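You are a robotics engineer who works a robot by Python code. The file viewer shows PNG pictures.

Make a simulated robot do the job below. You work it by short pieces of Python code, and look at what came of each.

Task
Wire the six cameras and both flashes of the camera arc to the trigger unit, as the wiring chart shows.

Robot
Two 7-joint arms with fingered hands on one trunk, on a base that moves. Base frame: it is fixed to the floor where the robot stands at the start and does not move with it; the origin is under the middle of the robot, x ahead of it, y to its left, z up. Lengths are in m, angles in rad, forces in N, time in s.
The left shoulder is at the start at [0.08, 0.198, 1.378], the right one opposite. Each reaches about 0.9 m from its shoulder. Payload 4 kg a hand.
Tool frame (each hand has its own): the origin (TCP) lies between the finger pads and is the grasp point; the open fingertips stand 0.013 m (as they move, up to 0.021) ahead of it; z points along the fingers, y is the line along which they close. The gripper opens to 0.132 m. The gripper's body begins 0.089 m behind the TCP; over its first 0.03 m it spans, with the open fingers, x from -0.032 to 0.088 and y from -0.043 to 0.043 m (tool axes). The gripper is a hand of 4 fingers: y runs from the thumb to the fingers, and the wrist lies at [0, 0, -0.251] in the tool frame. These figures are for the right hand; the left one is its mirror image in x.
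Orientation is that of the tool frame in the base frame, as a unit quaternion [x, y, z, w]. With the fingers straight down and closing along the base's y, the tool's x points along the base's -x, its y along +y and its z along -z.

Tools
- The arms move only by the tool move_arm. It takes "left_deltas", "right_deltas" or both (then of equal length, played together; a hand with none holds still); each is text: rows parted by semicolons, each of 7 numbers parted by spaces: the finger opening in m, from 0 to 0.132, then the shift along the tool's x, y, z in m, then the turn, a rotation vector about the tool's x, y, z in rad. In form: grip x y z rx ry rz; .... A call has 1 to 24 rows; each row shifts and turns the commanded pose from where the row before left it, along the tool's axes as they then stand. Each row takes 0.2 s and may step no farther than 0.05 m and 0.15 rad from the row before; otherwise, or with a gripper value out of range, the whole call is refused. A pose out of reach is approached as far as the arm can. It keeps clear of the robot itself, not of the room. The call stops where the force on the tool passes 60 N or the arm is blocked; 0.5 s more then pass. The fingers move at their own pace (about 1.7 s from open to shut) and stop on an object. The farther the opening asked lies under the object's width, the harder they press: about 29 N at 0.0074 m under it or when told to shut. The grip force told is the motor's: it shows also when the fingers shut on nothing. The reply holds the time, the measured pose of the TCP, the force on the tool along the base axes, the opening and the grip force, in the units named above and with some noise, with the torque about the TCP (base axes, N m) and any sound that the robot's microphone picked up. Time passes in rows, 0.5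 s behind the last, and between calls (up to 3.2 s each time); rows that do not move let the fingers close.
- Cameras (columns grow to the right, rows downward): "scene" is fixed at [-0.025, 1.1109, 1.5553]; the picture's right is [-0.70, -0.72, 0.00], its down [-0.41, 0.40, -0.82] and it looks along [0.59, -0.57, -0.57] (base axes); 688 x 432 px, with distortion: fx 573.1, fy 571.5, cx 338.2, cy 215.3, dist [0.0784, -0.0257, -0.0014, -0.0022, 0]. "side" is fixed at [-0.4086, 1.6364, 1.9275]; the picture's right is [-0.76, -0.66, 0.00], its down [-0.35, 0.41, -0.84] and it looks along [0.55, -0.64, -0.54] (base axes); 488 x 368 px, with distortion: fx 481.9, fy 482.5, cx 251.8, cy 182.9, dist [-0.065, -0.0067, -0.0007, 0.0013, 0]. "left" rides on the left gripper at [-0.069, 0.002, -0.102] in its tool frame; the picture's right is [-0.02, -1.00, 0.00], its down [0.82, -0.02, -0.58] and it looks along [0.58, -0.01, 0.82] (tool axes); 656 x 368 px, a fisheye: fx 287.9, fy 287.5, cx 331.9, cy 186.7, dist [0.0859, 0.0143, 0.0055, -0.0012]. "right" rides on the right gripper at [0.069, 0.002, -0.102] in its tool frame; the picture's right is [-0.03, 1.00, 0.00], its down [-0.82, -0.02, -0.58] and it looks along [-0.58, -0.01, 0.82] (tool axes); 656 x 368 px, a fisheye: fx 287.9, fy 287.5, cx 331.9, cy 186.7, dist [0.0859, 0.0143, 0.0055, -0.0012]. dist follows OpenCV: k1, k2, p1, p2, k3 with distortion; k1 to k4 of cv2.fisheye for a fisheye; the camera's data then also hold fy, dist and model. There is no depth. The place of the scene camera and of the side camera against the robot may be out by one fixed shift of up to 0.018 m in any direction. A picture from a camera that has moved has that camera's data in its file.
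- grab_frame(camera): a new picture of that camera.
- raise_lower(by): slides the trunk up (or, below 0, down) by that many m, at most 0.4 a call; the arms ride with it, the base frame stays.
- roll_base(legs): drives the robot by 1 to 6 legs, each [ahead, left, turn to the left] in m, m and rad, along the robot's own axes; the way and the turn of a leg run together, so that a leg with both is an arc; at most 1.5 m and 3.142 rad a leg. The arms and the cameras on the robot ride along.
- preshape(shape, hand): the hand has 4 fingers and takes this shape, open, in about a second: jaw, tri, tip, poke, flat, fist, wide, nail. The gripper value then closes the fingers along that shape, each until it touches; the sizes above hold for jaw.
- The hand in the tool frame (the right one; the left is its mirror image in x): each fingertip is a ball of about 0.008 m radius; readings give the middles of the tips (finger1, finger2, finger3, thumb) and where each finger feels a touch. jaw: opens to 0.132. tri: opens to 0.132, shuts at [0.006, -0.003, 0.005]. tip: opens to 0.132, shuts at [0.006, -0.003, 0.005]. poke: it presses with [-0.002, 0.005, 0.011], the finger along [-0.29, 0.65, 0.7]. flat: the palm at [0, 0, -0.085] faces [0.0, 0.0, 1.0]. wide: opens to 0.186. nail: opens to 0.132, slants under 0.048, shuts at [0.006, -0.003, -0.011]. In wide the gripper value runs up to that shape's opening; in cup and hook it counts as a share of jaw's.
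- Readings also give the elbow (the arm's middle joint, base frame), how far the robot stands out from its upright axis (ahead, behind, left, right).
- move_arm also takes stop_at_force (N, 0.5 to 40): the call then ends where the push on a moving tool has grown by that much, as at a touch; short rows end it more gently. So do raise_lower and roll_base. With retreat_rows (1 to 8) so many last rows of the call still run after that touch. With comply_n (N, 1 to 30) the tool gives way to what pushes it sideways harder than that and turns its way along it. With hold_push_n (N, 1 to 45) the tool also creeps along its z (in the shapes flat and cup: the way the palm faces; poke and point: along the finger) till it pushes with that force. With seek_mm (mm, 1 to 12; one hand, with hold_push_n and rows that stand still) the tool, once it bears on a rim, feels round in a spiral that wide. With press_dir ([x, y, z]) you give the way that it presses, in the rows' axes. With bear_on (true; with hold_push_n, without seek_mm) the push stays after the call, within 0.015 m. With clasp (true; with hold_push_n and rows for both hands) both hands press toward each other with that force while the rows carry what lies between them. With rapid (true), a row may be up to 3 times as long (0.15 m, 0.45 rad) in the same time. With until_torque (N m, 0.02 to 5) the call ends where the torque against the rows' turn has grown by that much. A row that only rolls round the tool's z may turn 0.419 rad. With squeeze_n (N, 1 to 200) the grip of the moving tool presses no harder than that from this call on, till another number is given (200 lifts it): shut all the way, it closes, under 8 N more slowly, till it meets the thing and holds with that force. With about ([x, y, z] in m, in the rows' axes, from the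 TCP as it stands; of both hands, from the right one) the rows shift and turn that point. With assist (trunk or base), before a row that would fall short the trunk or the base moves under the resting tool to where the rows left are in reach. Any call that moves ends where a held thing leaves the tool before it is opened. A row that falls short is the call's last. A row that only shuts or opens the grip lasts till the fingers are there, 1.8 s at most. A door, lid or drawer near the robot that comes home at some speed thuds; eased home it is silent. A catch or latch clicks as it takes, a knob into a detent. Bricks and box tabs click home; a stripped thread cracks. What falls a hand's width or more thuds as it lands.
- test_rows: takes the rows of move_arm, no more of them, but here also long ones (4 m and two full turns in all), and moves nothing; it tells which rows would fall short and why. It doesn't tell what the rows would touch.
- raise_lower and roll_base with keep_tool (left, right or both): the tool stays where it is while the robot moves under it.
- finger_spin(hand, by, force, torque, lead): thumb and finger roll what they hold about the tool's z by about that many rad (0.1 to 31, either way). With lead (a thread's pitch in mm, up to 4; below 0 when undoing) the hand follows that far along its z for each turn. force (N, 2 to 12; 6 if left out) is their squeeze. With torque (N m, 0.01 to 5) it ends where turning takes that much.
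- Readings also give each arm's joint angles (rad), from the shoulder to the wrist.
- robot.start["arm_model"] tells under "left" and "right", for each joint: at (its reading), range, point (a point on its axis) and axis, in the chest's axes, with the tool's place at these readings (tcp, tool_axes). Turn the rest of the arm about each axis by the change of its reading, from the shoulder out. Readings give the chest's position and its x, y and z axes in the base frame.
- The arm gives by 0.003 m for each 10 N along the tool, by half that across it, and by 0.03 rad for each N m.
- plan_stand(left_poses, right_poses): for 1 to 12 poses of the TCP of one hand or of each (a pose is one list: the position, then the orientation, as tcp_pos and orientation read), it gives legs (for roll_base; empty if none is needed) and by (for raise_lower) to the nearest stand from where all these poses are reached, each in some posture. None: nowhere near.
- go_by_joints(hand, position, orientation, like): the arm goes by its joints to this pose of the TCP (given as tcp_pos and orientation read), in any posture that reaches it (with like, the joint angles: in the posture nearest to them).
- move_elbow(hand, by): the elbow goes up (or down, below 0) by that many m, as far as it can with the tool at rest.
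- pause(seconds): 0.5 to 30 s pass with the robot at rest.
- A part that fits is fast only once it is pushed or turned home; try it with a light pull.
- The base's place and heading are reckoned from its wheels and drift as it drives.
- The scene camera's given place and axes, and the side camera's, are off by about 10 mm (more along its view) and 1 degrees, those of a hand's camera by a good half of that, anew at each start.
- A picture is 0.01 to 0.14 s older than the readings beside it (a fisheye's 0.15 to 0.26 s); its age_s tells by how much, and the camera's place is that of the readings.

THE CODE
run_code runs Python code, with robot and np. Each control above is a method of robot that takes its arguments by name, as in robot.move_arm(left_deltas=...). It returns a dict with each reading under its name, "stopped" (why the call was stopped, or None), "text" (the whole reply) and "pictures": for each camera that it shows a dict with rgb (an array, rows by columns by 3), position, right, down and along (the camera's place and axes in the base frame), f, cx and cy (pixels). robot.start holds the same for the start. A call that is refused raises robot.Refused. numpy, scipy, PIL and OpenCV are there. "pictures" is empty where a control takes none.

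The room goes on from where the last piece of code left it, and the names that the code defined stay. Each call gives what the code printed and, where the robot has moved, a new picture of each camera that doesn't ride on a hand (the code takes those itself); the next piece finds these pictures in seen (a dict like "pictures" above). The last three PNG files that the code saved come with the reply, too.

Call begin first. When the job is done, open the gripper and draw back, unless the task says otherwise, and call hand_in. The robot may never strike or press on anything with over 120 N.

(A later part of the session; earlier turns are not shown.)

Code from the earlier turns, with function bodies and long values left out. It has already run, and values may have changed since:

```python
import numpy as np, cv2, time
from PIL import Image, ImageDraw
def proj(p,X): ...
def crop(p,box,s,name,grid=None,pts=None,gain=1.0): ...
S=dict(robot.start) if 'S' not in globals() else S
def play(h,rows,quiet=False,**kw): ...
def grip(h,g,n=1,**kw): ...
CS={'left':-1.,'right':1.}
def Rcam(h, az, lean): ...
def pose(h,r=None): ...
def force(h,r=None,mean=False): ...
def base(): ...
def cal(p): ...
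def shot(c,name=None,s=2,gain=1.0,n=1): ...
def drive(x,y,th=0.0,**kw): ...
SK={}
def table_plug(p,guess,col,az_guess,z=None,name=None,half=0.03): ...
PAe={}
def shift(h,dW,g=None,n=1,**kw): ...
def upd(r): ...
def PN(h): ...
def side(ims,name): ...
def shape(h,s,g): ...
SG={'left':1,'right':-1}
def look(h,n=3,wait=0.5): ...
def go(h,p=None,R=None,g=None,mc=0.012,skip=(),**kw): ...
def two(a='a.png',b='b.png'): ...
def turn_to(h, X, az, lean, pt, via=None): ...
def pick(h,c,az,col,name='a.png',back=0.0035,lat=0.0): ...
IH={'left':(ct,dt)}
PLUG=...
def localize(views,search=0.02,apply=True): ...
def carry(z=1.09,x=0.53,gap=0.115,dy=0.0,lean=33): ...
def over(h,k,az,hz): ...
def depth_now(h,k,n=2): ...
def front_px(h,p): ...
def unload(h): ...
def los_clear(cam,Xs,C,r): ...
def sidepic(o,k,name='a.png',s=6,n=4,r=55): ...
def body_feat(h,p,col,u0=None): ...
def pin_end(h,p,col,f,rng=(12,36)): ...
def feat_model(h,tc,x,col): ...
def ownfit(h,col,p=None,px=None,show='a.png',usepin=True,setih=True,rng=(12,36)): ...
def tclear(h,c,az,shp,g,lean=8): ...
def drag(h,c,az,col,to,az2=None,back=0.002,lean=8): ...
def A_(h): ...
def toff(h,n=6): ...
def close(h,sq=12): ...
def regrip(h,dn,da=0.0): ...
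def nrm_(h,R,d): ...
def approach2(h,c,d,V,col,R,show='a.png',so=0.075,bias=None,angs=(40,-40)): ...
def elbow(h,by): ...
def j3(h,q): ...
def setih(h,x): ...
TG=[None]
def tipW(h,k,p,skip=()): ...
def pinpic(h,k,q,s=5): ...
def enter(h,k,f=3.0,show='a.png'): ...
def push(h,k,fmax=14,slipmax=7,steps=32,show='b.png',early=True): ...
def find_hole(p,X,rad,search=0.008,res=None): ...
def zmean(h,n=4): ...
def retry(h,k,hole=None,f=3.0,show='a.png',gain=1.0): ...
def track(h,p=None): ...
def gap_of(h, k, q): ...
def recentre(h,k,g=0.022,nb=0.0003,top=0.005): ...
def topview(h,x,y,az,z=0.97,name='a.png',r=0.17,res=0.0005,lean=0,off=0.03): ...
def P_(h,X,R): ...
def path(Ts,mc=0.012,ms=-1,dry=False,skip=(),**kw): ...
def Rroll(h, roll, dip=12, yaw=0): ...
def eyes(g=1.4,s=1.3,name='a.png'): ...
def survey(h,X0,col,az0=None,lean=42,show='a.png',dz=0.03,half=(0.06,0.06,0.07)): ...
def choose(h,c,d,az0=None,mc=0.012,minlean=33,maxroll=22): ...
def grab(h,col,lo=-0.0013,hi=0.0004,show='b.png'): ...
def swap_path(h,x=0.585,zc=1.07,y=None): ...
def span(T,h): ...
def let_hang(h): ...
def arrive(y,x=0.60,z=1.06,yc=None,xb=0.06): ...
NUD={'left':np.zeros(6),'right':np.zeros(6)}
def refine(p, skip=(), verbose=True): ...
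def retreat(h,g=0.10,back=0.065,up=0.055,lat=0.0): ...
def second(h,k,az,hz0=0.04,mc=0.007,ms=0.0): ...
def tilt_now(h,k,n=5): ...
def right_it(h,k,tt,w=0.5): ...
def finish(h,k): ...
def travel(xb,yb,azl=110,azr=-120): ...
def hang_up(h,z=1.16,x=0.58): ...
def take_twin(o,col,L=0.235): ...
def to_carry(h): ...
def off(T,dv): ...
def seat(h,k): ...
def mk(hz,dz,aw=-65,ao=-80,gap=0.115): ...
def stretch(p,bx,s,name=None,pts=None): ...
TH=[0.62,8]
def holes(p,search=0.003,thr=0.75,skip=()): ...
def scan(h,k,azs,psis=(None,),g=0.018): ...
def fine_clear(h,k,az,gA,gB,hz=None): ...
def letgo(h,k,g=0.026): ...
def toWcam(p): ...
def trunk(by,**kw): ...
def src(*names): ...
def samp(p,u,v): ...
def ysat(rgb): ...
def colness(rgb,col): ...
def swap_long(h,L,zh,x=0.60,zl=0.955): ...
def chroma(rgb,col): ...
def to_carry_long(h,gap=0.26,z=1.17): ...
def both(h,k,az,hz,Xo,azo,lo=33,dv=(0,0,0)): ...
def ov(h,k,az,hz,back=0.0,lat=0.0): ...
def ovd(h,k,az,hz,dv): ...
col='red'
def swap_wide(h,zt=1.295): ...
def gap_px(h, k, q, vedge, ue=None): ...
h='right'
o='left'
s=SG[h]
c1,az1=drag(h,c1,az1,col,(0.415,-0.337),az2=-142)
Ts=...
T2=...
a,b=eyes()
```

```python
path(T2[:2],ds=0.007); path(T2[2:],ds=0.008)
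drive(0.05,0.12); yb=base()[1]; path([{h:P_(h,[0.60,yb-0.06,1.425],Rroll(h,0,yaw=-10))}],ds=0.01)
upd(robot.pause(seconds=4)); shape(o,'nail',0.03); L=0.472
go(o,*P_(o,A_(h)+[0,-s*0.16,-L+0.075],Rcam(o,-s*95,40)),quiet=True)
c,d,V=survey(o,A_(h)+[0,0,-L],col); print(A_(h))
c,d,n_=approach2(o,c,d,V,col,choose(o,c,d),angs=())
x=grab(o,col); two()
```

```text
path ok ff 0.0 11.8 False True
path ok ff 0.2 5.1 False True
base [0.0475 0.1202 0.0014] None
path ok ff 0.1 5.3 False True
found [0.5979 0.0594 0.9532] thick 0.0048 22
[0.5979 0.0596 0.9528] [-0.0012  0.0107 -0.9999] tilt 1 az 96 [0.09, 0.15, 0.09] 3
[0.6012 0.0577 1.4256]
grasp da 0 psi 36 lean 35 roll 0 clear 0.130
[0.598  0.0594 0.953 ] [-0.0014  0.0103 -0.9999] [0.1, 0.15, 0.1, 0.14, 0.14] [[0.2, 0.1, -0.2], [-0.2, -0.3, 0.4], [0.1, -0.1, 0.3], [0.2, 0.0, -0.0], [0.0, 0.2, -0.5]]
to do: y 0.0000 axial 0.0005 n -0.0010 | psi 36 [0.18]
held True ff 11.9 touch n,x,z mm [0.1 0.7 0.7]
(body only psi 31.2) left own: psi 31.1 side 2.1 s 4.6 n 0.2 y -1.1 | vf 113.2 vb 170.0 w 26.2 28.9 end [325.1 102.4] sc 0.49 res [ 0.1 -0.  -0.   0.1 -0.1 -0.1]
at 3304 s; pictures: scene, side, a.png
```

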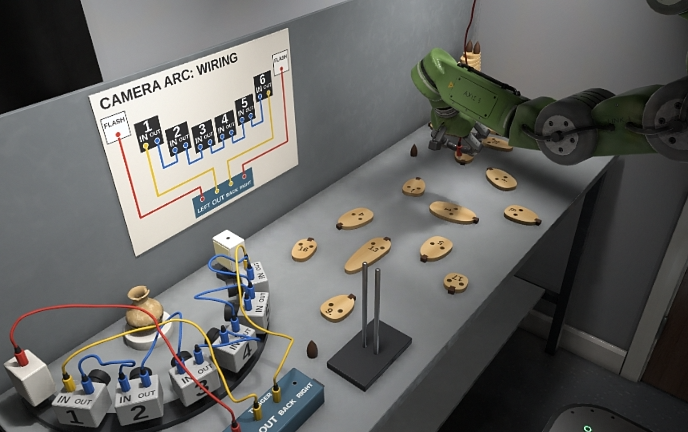

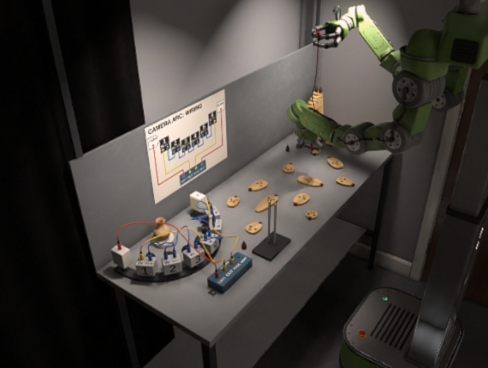

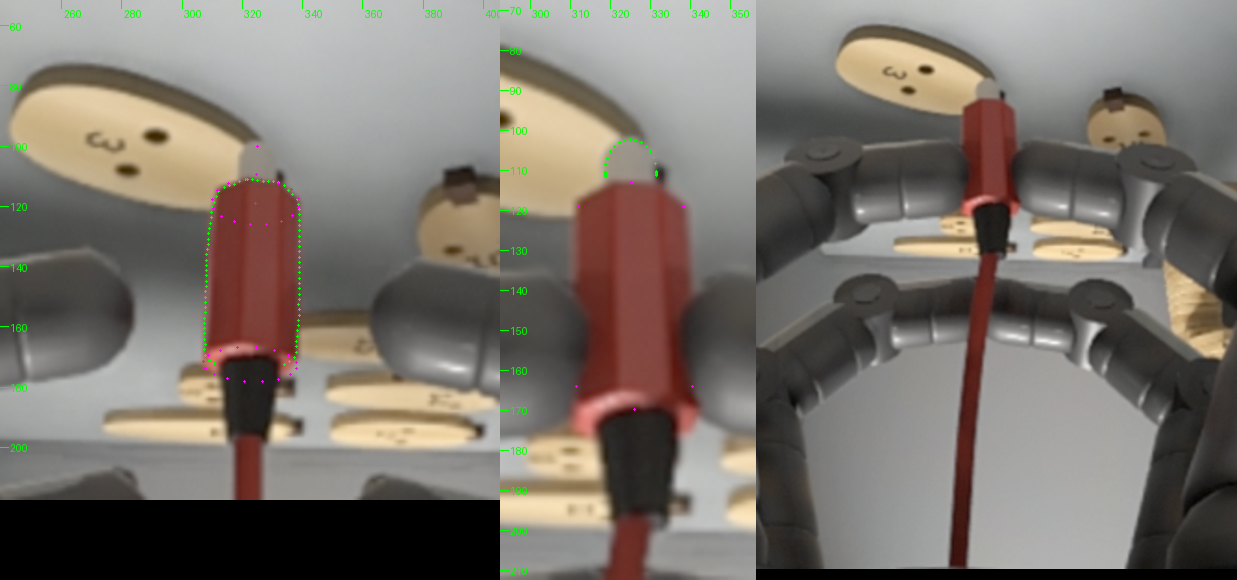

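```python
grip(h,0.0,n=3,squeeze_n=12); print(S['right_finger_force'],S.get('right_touch'))
Ts=swap_wide(h); path(Ts[:4]); a,b=eyes()
```

```text
5.6 [[0.0179, 0.0038, -0.0063], None, None, [0.0167, -0.0063, -0.0073]]
path ok ff 11.8 5.1 True True
at 3316 s; pictures: scene, side, a.png
```

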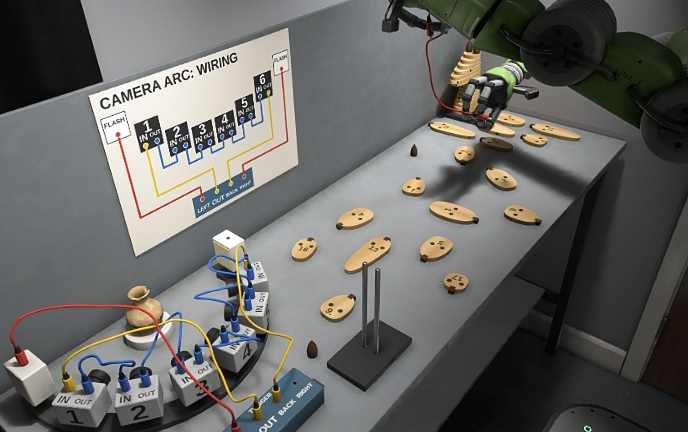

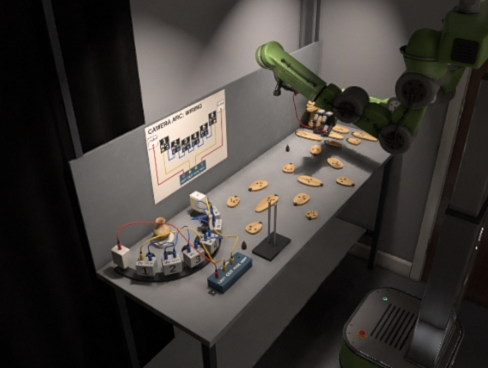

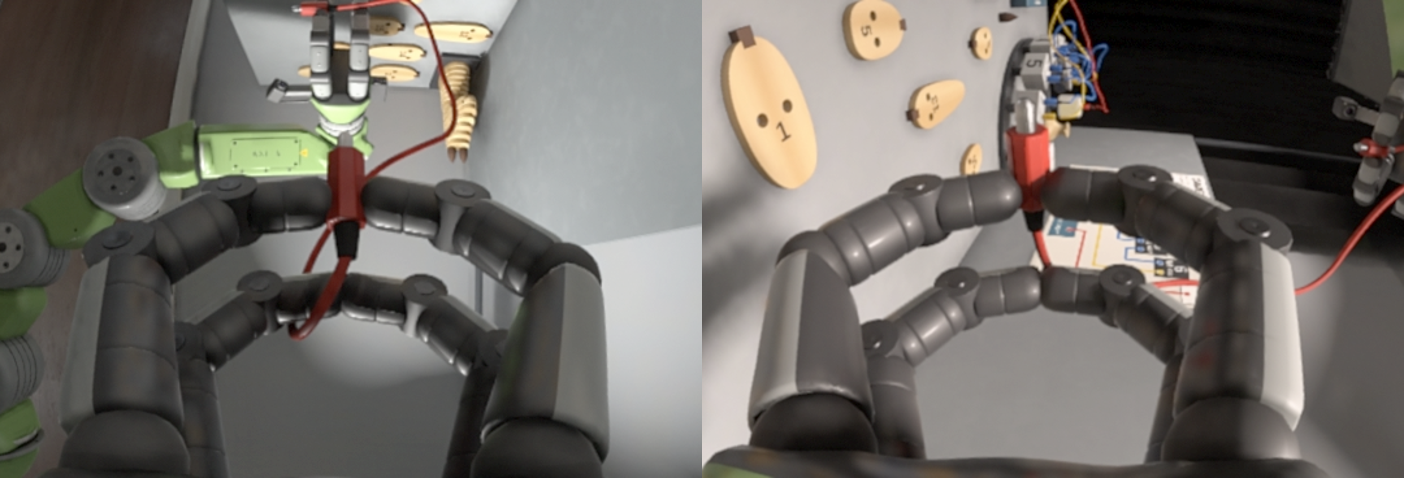

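```python
path(Ts[4:])
X=let_hang(h); print(X,A_(o)); upd(robot.pause(seconds=2))
c,d,V=survey(h,X+[0.012,-s*0.02,-0.022],col)
c,d,n_=approach2(h,c,d,V,col,choose(h,c,d),angs=())
x=grab(h,col); two(); print(S['left_finger_force'],S['right_finger_force'])
```

```text
path ok ff 11.9 5.4 True True
[0.5955 0.0691 0.9554] [0.611  0.1397 1.294 ]
found [0.5828 0.0944 0.9397] thick 0.0046 9
[0.5823 0.093  0.9336] [-0.0095 -0.0785 -0.9969] tilt 5 az -97 [0.11, 0.17, 0.27] 3
grasp da 0 psi 39 lean 34 roll 1 clear 0.110
[0.5825 0.0934 0.9335] [ 0.0002 -0.0684 -0.9977] [0.17, 0.17, 0.25, 0.13, 0.14] [[0.4, 0.2, 0.2], [-0.3, 0.1, -0.1], [0.6, -0.0, 0.0], [0.2, -0.2, -0.2], [-0.3, -0.0, 0.1]]
to do: y -0.0004 axial -0.0010 n 0.0012 | psi 38 [0.16]
held True ff 7.9 touch n,x,z mm [-2.8 -0.1  4.3]
held True ff 11.9 touch n,x,z mm [0.7 1.5 0.7]
held True ff 12.2 touch n,x,z mm [-2.2  0.7  4.4]
(body only psi 39.3) right own: psi 39.1 side -2.0 s 6.5 n -3.5 y -0.3 | vf 107.4 vb 165.2 w 24.4 26.9 end [312.5  94.1] sc 0.47 res [ 0.1 -0.  -0.1  0.3 -0.3  0.1]
12.4 12.2
at 3377 s; pictures: scene, side, a.png
```

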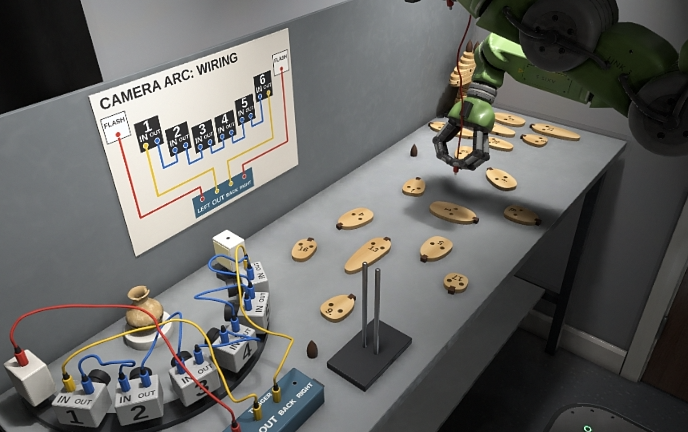

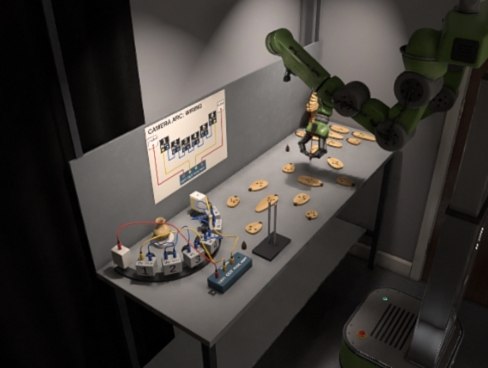

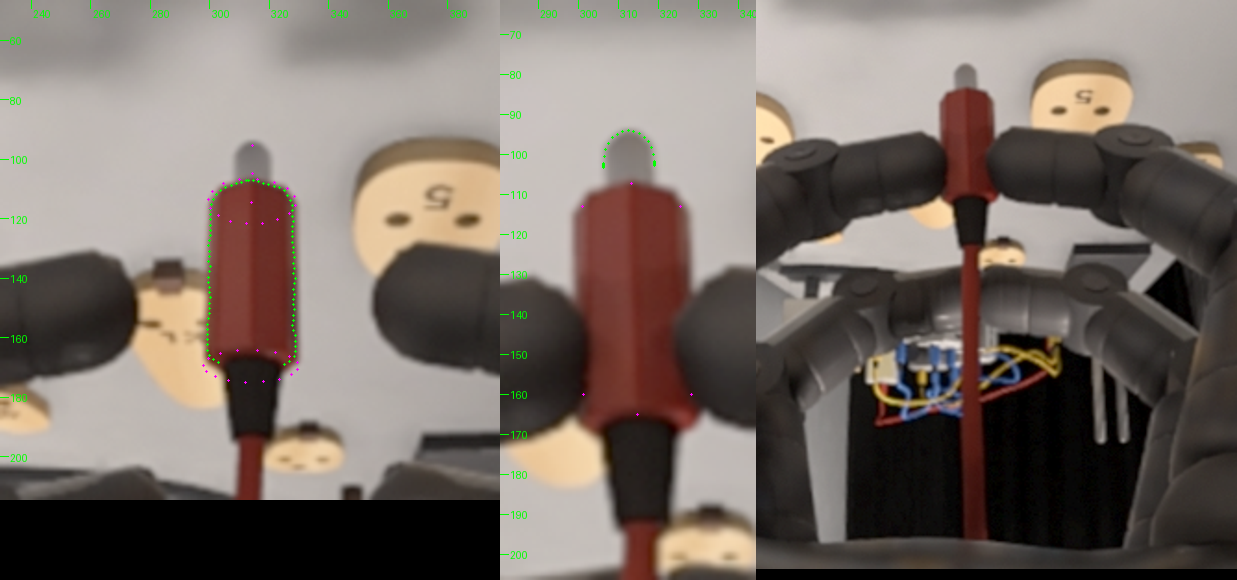

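```python
t=regrip(h,-0.0011)
if not -0.0013<=t[0]<=0.0009: t=regrip(h,np.clip(t[0]*0.5,-0.001,0.001))
x,im=ownfit(h,col,show='a.png')
```

```text
held True ff 6.1 touch n,x,z mm [-0.4  0.6  1.4]
(body only psi 37.8) right own: psi 37.9 side 0.5 s 6.8 n -0.7 y -1.1 | vf 103.2 vb 161.4 w 25.4 29.1 end [313.2  90.4] sc 0.48 res [-0.   0.   0.  -0.1  0.1  0.1]
at 3388 s; pictures: scene, side, a.png
```

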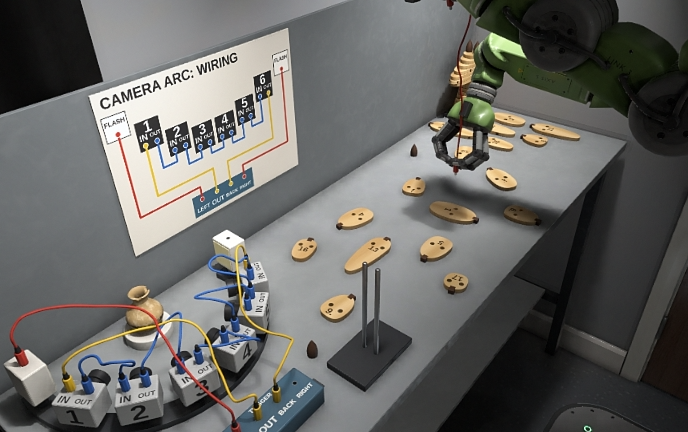

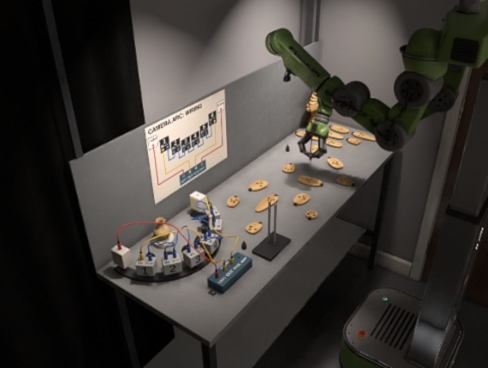

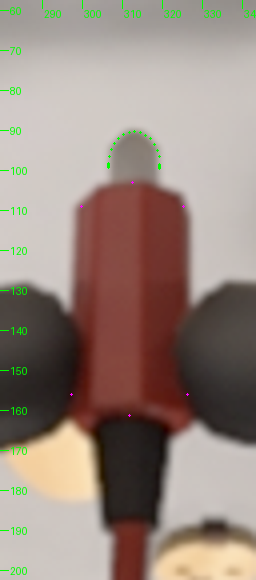

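```python
yb=base()[1]
Ts=[{'right':P_('right',[0.595,yb-0.09,1.03],Rcam('right',-93,35)),'left':P_('left',[0.605,yb+0.07,1.28],Rcam('left',92,46))},
    {'right':P_('right',[0.60,yb-0.14,1.13],Rcam('right',-95,35)),'left':P_('left',[0.60,yb+0.13,1.23],Rcam('left',95,40))},carry(z=1.21,x=0.56,gap=0.32,lean=35)]
path(Ts,ms=-0.035); a,b=eyes(name='b.png')
drive(0.08,0.66); NUD['left'][:]=0; NUD['right'][:]=0; TG[0]=None
path([{'left':P_('left',[0.57,0.81,1.17],Rcam('left',100,22)),'right':P_('right',[0.70,0.49,1.13],Rcam('right',-105,26))}],ms=0.0)
a=look('left'); b=shot('right',n=3); localize([a,b])
side([crop(q,(60,0,600,368),1.3,None,gain=1.3,pts=proj(cal(q),np.array([SK[k] for k in SK if k not in PLUG]))) for q in (a,b)],'a.png')
print(S['left_finger_force'],S['right_finger_force'],base(),holes(cal(b),0.005))
```

```text
path ok ff 12.1 4.9 True True
base [ 0.0816  0.6554 -0.0036] None
path ok ff 12.2 5.5 True True
coarse shift [ 0.0005  0.004  -0.    ] score 1.25
few holes 1
12.4 5.3 [ 0.0821  0.6594 -0.0036] {'FR': (array([257.6929,  50.5436]), 0.9954069256782532, 169.86068725585938, array([0.7985, 0.5666, 0.9189]))}
at 3401 s; pictures: scene, side, b.png, a.png
```

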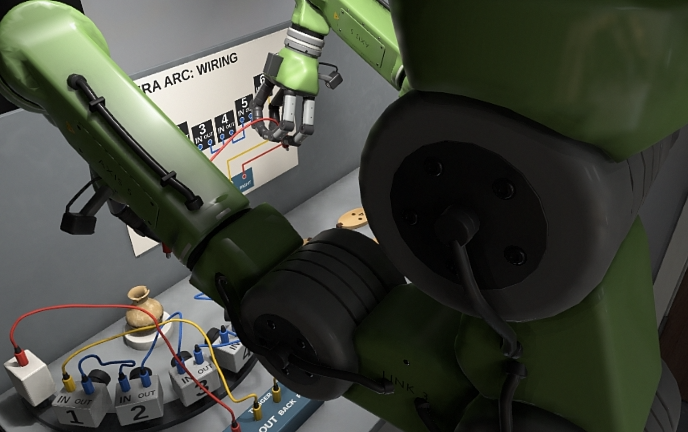

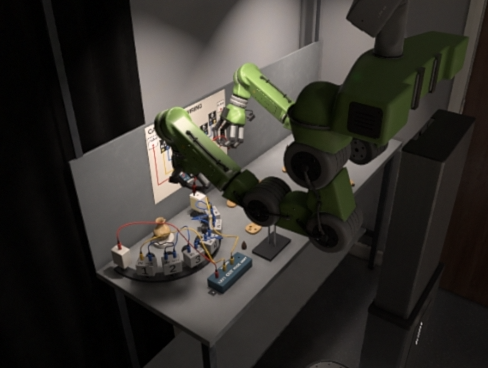

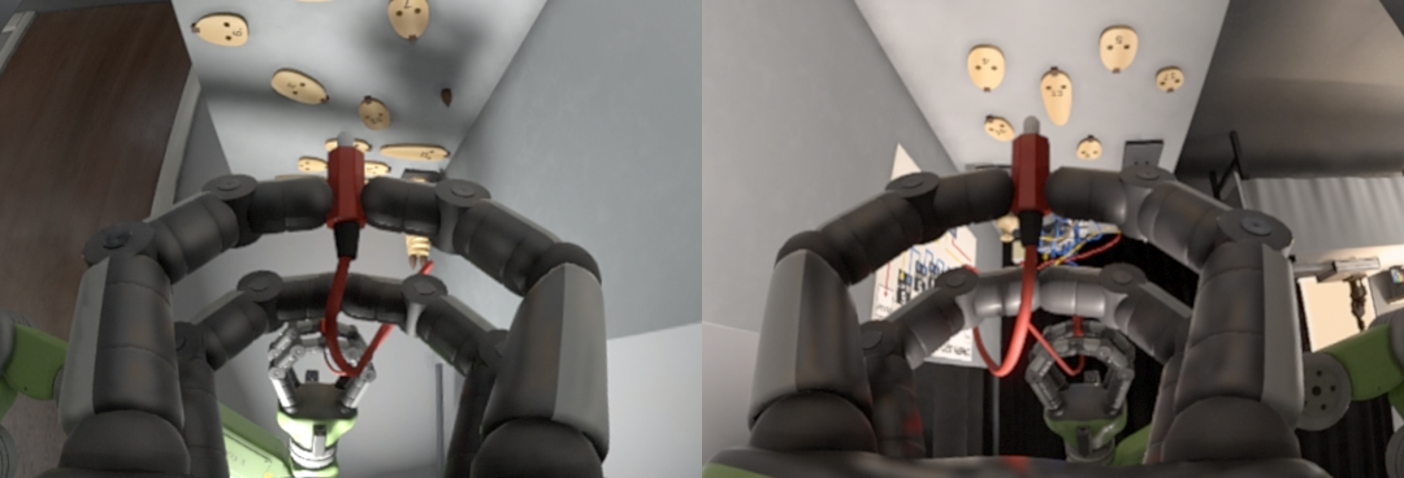

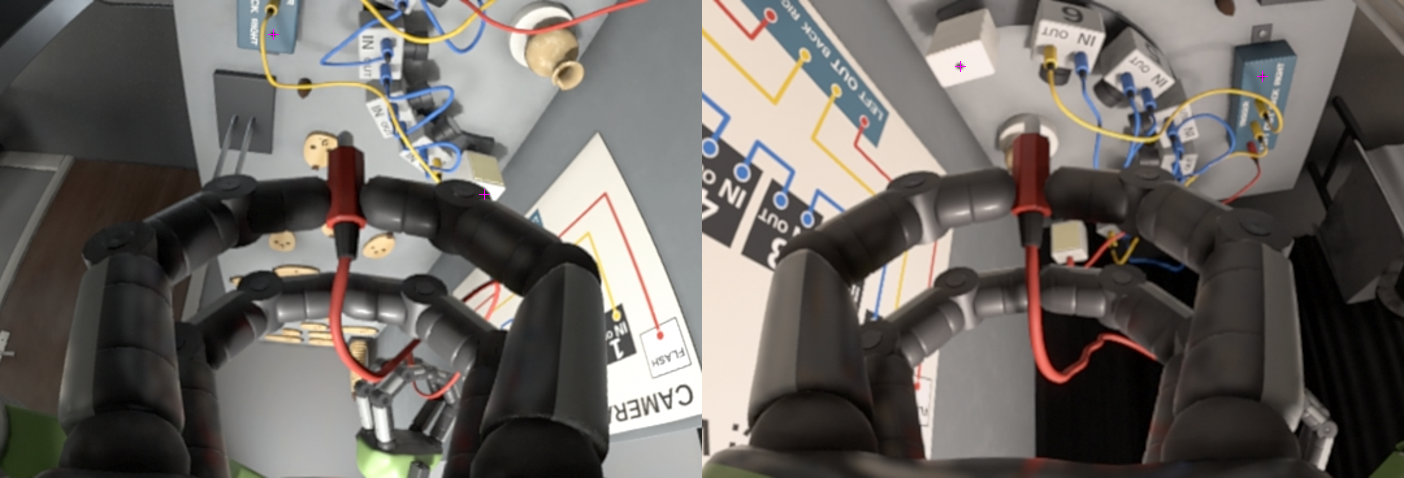

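```python
h='right'; o='left'; k='FR'; az=-152; TG[0]=k; x,im=ownfit(h,col,p=b,show=None)
Ts=[{'right':P_('right',[0.75,0.525,1.08],Rcam('right',-135,33)),'left':P_('left',[0.68,0.81,1.17],Rcam('left',85,30))},
    both(h,k,az,0.05,[0.72,0.81,1.16],80,dv=(0,-0.01,0))]
path(Ts,dry=True); path(Ts,ms=0.0); p=look(h,n=4); x,im=ownfit(h,col,p=p,show=None); a,b=eyes(name='b.png')
path([both(h,k,az,0.012,[0.72,0.80,1.15],80)],ms=0.0,mc=0.008,ds=0.008,stop_at_force=3)
p=look(h,n=5); x,im2=ownfit(h,col,p=p,show=None); q,H=refine(p); side([im,im2,stretch(p,(270,40,360,125),6,pts=proj(q,SK[k][None]))],'a.png')
```

```text
(body only psi 41.6) right own: psi 38.6 side -0.3 s 6.6 n -0.5 y -0.7 | vf 102.2 vb 162.1 w 25.9 28.6 end [313.5  90.3] sc 0.43 res [ 1.7 -0.3 -0.4 -0.6  1.1 -0.2]
0 [0.0645, 'panel', 0.0, 0.0695] {'right': array([ 0.04,  0.24,  0.87,  0.81,  0.99, -1.83, -1.75]), 'left': array([ 0.11,  0.4 ,  1.09,  0.51,  1.8 , -2.78, -1.86])}
1 [0.0291, 'panel', 0.0, 0.0689] {'right': array([-0.06,  0.31,  0.62,  0.77,  0.66, -1.28, -1.7 ]), 'left': array([ 0.12,  0.7 ,  0.71,  0.5 ,  1.76, -2.69, -2.05])}
path ok ff 12.3 5.1 True True
(body only psi 37.3) right own: psi 34.1 side -1.8 s 6.5 n -0.5 y -1.0 | vf 103.5 vb 161.4 w 27.0 26.5 end [310.7  94. ] sc 0.25 res [ 2.3 -0.3 -0.5  0.7 -1.   0.3]
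path ok ff 12.8 5.5 True True
(body only psi 38.6) right own: psi 34.8 side -2.7 s 6.3 n -0.5 y -1.0 | vf 103.4 vb 162.0 w 27.3 27.1 end [309.5  93.9] sc 0.17 res [ 2.8 -0.3 -0.5  1.2 -2.2  0.3]
right sees ['FR'] err [0.02] nudge [ 0.9  0.1  1.   0.4 -1.4 -0.2]
at 3409 s; pictures: scene, side, b.png, a.png
```

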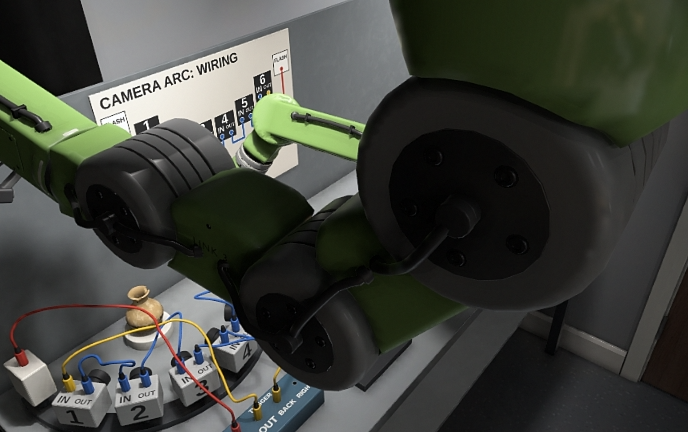

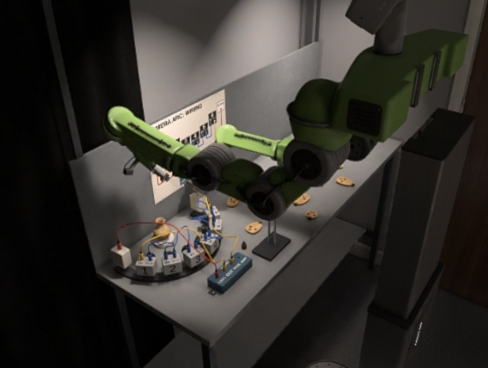

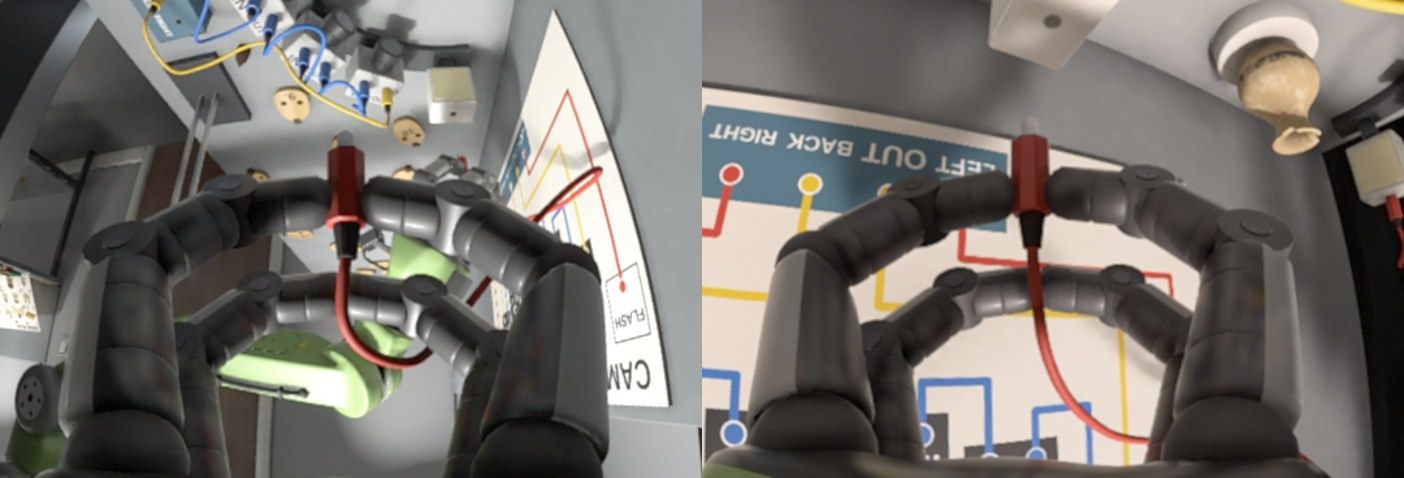

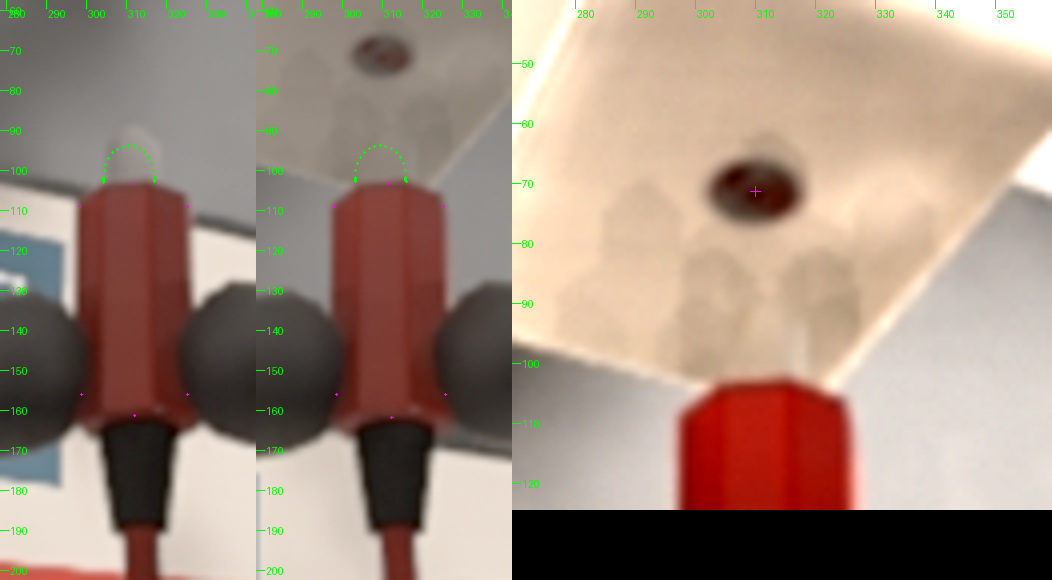

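```python
x,im=ownfit(h,col,p=p,px=(312.0,90.0),show=None); TH[:]=[0.55,5]
path([{h:over(h,k,az,0.010)}],ms=0.0,mc=0.006,ds=0.004,stop_at_force=3); e=enter(h,k)
p=look(h,n=5); side([Image.open('a.png'),stretch(p,(280,75,340,120),9)],'a.png'); print(toff(h,2))
```

```text
(body only psi 38.6) right own: psi 39.0 side -0.7 s 6.7 n -0.7 y -1.0 | vf 103.4 vb 162.0 w 27.3 27.1 end [312.  90.] sc 0.17 res [-0.2  0.1  0.1 -0.2  0.4 -0.1]
path ok ff 11.5 5.0 True True
tip [-0.31 -0.9   9.95] True 1
tip [ 1.26 -0.54  3.23] True 1
tip [-1.24  0.55  4.09] True 1
tip [-0.12  0.17  3.6 ] True 1
down: stopped in row 13 (r F [-0.7  0.3  1.5] ff 7.2 True
now tip [ 0.5  -0.49 -0.78] pinch [-0.5  0.2 27.4]
(np.float64(-0.0008008002893502933), np.float64(-9.99999999999994e-05), np.float64(0.00115))
at 3421 s; pictures: scene, side, a.png
```

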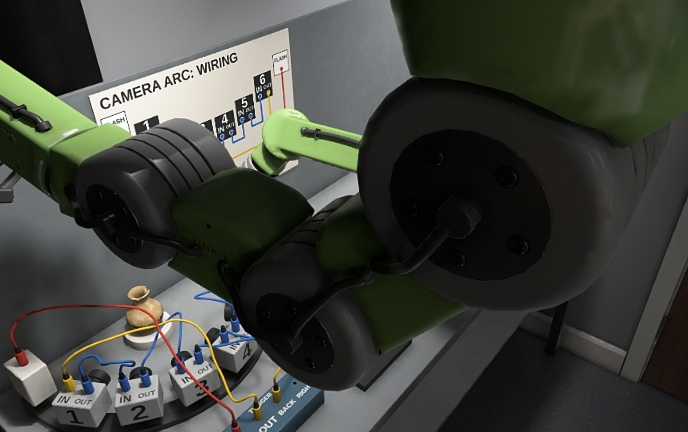

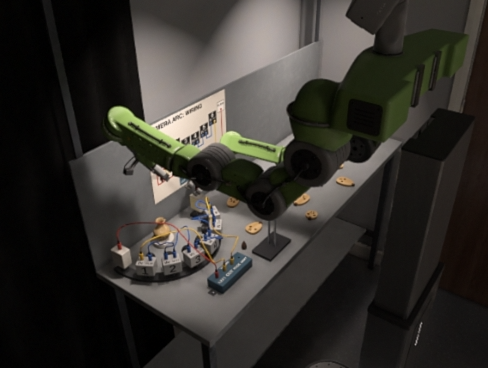

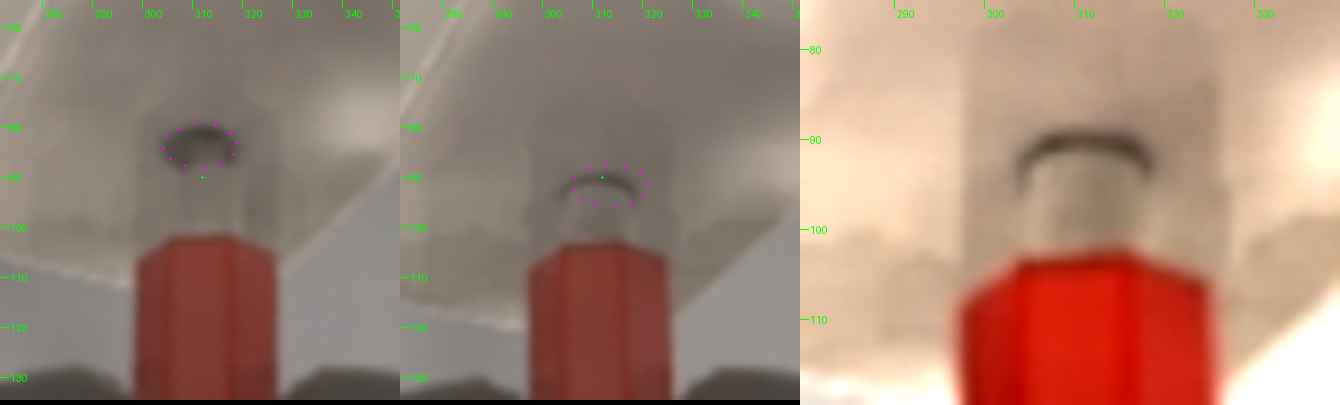

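```python
grip(h,0.0,n=3,squeeze_n=15); snap,why,F=push(h,k,fmax=7,slipmax=3,steps=14,early=False)
p=look(h,n=5); print(toff(h,2)); side([Image.open('b.png'),stretch(p,(280,75,340,120),10)],'b.png')
```

```text
push 2.1/-0.2/-1.6 4.0/0.0/-2.0 4.2/0.1/-2.7 4.4/0.1/-2.9 5.9/0.3/-3.4 6.8/0.6/-3.8 7.3/0.8/-4.3 | force snap False F [-0.5  1.   7.3] ff 15.1 [[0.0203, 0.0056, -0.0071], None, None, [0.02, -0.0073, -0.0089]]
(np.float64(0.00021052014246235903), np.float64(0.001624999999999998), np.float64(0.0016749999999999994))
at 3430 s; pictures: scene, side, b.png
```

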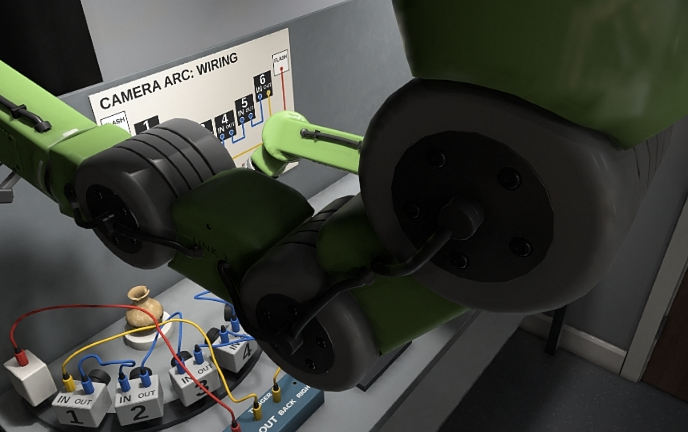

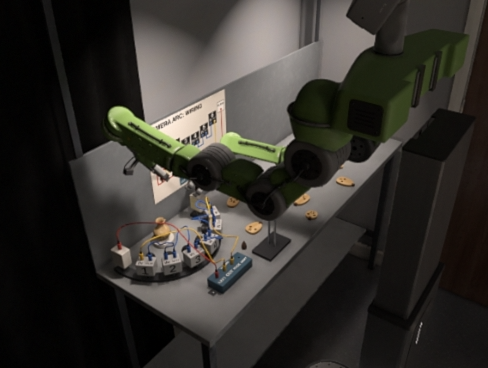

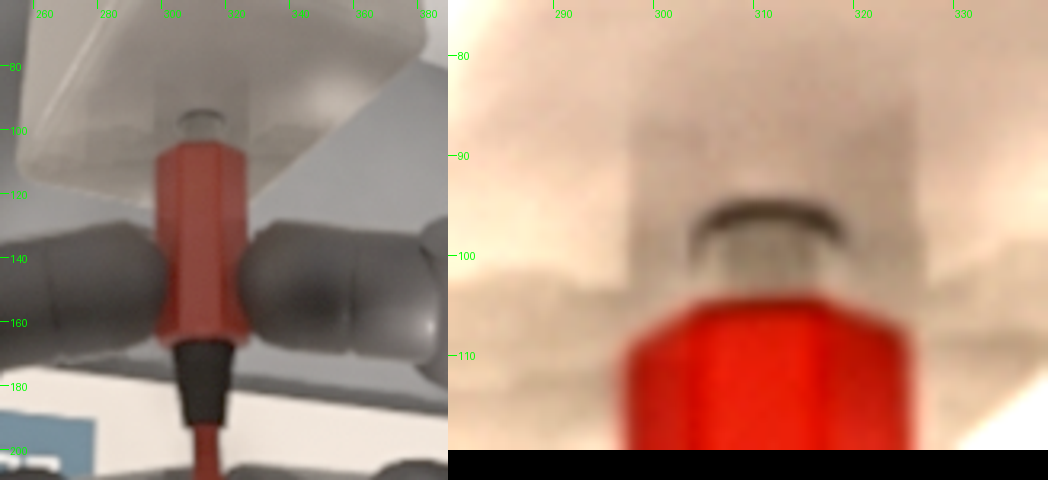

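```python
snap,why,F=push(h,k,fmax=17,slipmax=5,steps=20,early=False)
if snap: push(h,k,fmax=14.5,slipmax=3,steps=3,early=False)
p=look(h,n=5); print(toff(h,2)); side([Image.open('b.png'),stretch(p,(280,80,340,125),10)],'b.png')
```

```text
push 7.6/0.1/-4.1 9.4/0.5/-4.2 9.7/1.2/-4.5 10.7/0.8/-3.9 12.3/0.9/-4.1 13.8/1.0/-4.2 14.9/1.2/-4.8 14.1/4.5/-5.4 14.8/4.5/-5.5 14.9/4.6/-5.4 16.4/5.9/-5.0 | slip snap False F [-1.9  0.7 16.4] ff 14.8 [[0.0211, 0.0054, -0.0066], None, None, [0.0205, -0.0073, -0.0092]]
(np.float64(0.0001716141280904103), np.float64(0.0034750000000000024), np.float64(0.004025000000000001))
at 3443 s; pictures: scene, side, b.png
```

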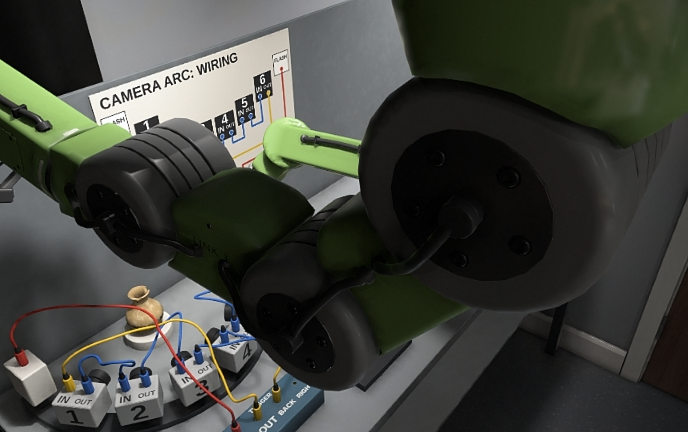

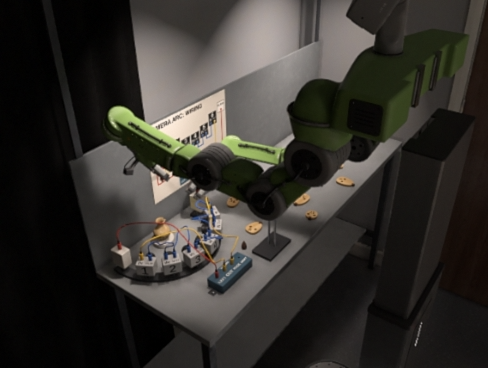

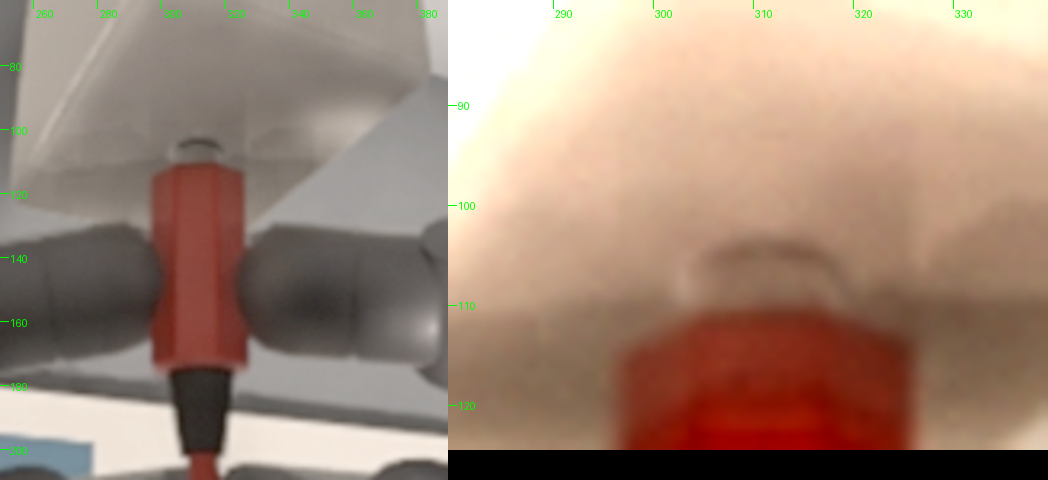

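```python
unload(h); x,im0,tt=tilt_now(h,k); p=look(h,n=3); im0=crop(p,(250,60,390,220),3.2,None,grid=20,gain=1.8)
grip(h,0.016); grip(h,0.022); shift(h,[0,0,0.002],n=3); p=look(h,n=4); f=body_feat(h,p,col); print(f.round(1)); im1=crop(p,(250,60,390,220),3.2,None,grid=20,gain=1.8)
side([im0,im1],'a.png')
```

```text
(body only psi 37.5) right own: psi 37.5 side -1.3 s -2.1 n -0.3 y -1.3 | vf 122.8 vb 184.5 w 28.0 30.6 end [308.9 110.7] sc 0.15 res [-0.   0.  -0.   0.   0.1  0. ]
touch n -0.2 | pin toward camera / lateral, deg: by body -1.1 0.8, by place -0.2 -2.5 F [ 0.1 -0.7  2.9] []
[119.4 181.3 310.5  28.5 125.  309.9  30.9 176. ]
at 3452 s; pictures: scene, side, a.png
```

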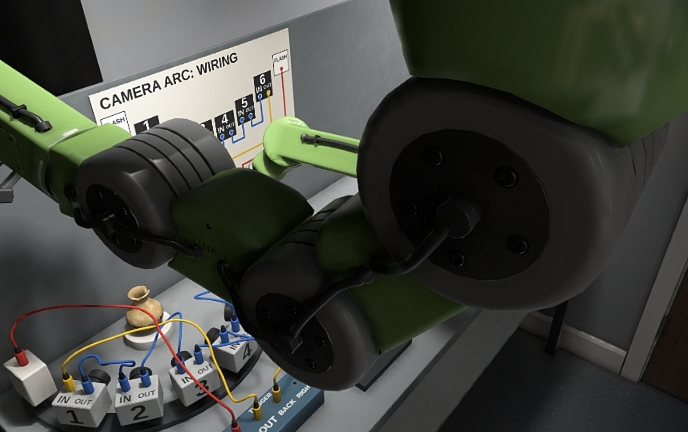

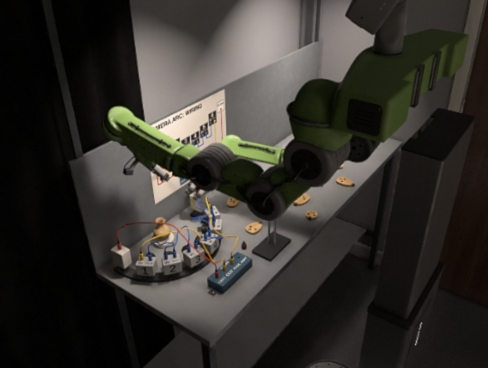

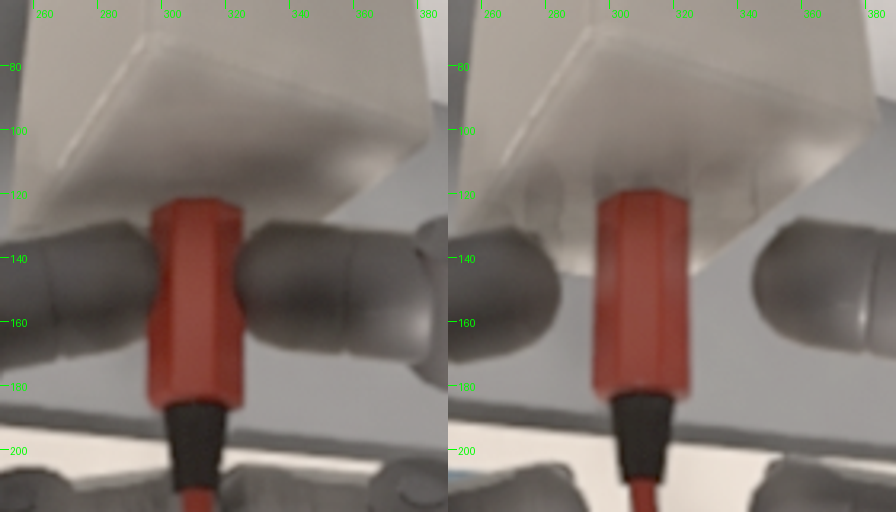

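```python
shift(h,[0,0,0.006],n=3); p=look(h,n=4); print(body_feat(h,p,col).round(1))
IH[h]=(IH[h][0],pose(h)[1].T@np.array([0,0,-1.])); t=close(h,sq=16)
snap,why,F=push(h,k,fmax=14,slipmax=5,steps=20,early=False)
p=look(h,n=5); side([Image.open('b.png'),stretch(p,(280,85,340,130),10)],'b.png')
```

```text
[108.1 167.5 311.7  27.9 114.  311.2  29.6 162. ]
held True ff 16.1 touch n,x,z mm [-0.3  1.6  2.4]
push -0.1/0.0/-8.2 1.7/0.1/-8.3 4.1/0.4/-8.4 5.8/0.7/-7.8 7.2/1.0/-8.1 7.7/1.3/-8.2 8.4/1.4/-8.4 9.8/1.7/-8.5 10.1/1.6/-8.6 12.2/2.2/-8.8 12.8/2.2/-8.9 13.9/2.6/-9.3 14.9/3.0/-9.5 | force snap False F [-2.5 -0.7 14.9] ff 15.9 [[0.0211, 0.0047, -0.0078], None, None, [0.0196, -0.0066, -0.0093]]
at 3472 s; pictures: scene, side, b.png
```

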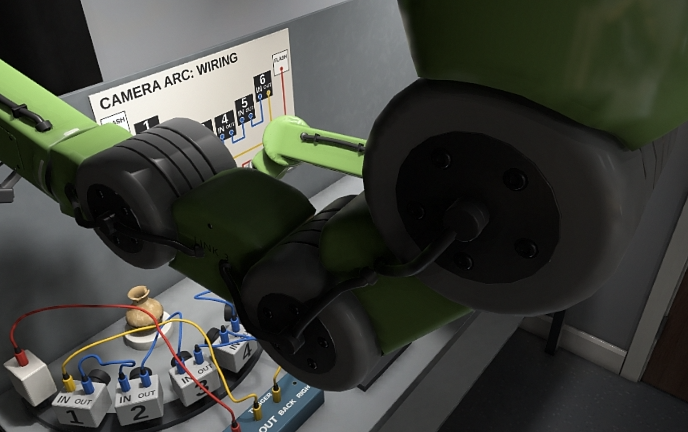

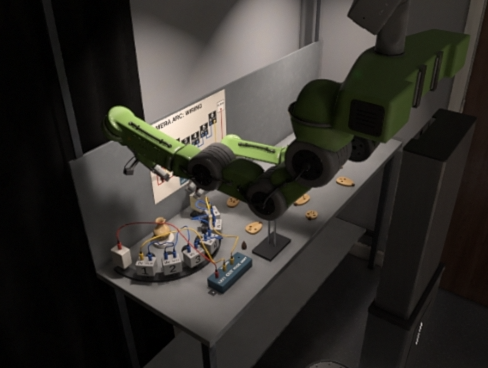

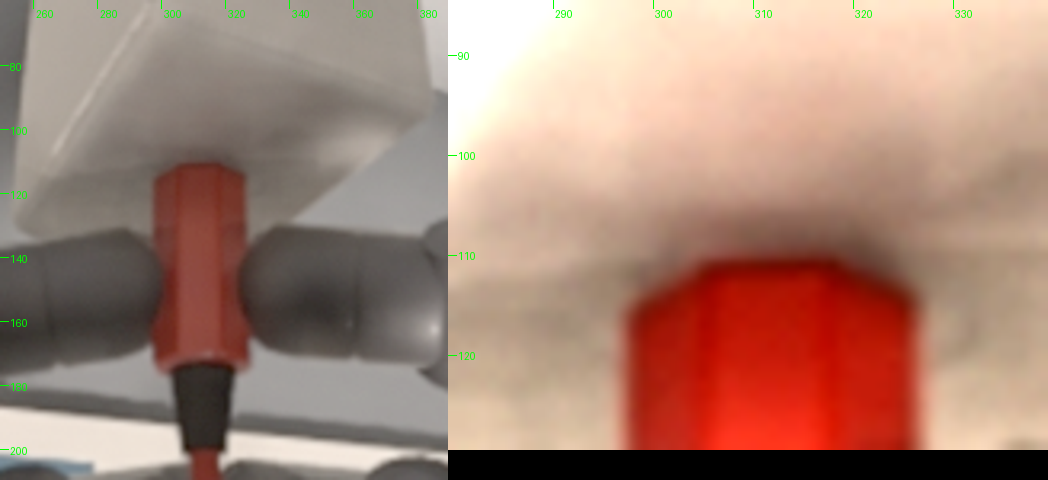

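```python
unload(h); log=[]
for i in range(10):
    r=play(h,[[0,*(pose(h)[1].T@[0,0,0.0008]),0,0,0]]+[[0,0,0,0,0,0,0]]*3,quiet=True); F=force(h,mean=True); log.append('%.1f%s'%(F[2],'*' if 'heard' in r['text'] else ''))
    if F[2]<-4.8: break
print(log); p=shot(h,n=3); im=crop(p,(250,60,390,210),3.2,None,grid=20,gain=1.8)
snap,why,F=push(h,k,fmax=11,slipmax=6,steps=24,early=False); side([im,Image.open('b.png')],'b.png')
```

```text
['-0.2', '0.2', '0.2', '0.1', '-0.4', '-1.3', '-8.2']
push -8.2/0.0/-7.1 -5.1/0.2/-7.0 -2.3/0.8/-7.0 -0.3/1.8/-7.5 3.3/2.7/-7.6 4.7/3.1/-8.4 6.2/3.6/-8.6 6.8/3.6/-8.8 8.1/3.9/-8.3 7.9/4.2/-9.6 8.6/4.6/-9.7 9.7/4.6/-10.0 11.2/4.7/-10.0 | force snap False F [-1.2 -0.3 11.2] ff 15.8 [[0.0201, 0.0047, -0.0078], None, None, [0.0198, -0.0073, -0.0094]]
at 3496 s; pictures: scene, side, b.png
```

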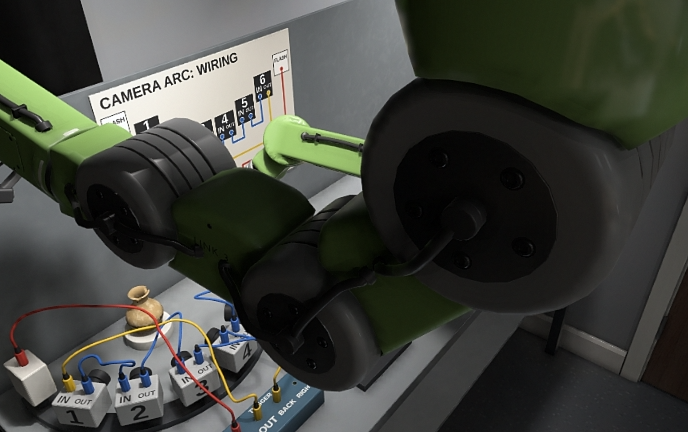

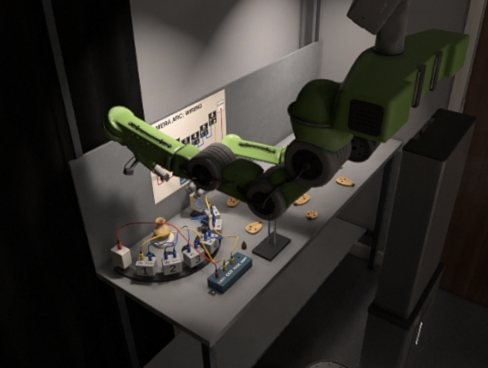

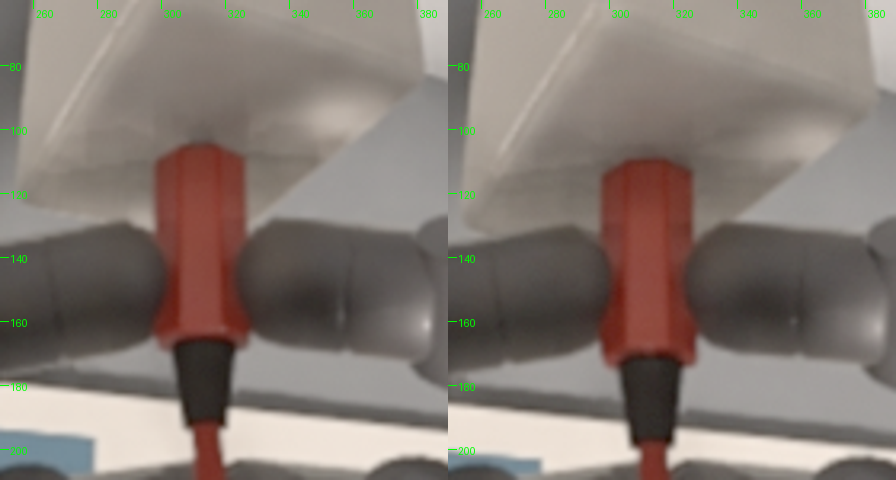

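```python
TH[:]=[0.62,8]; print(letgo(h,k,0.026)); grip(h,0.06); a,b=eyes()
```

```text
None
at 3507 s; pictures: scene, side, a.png
```

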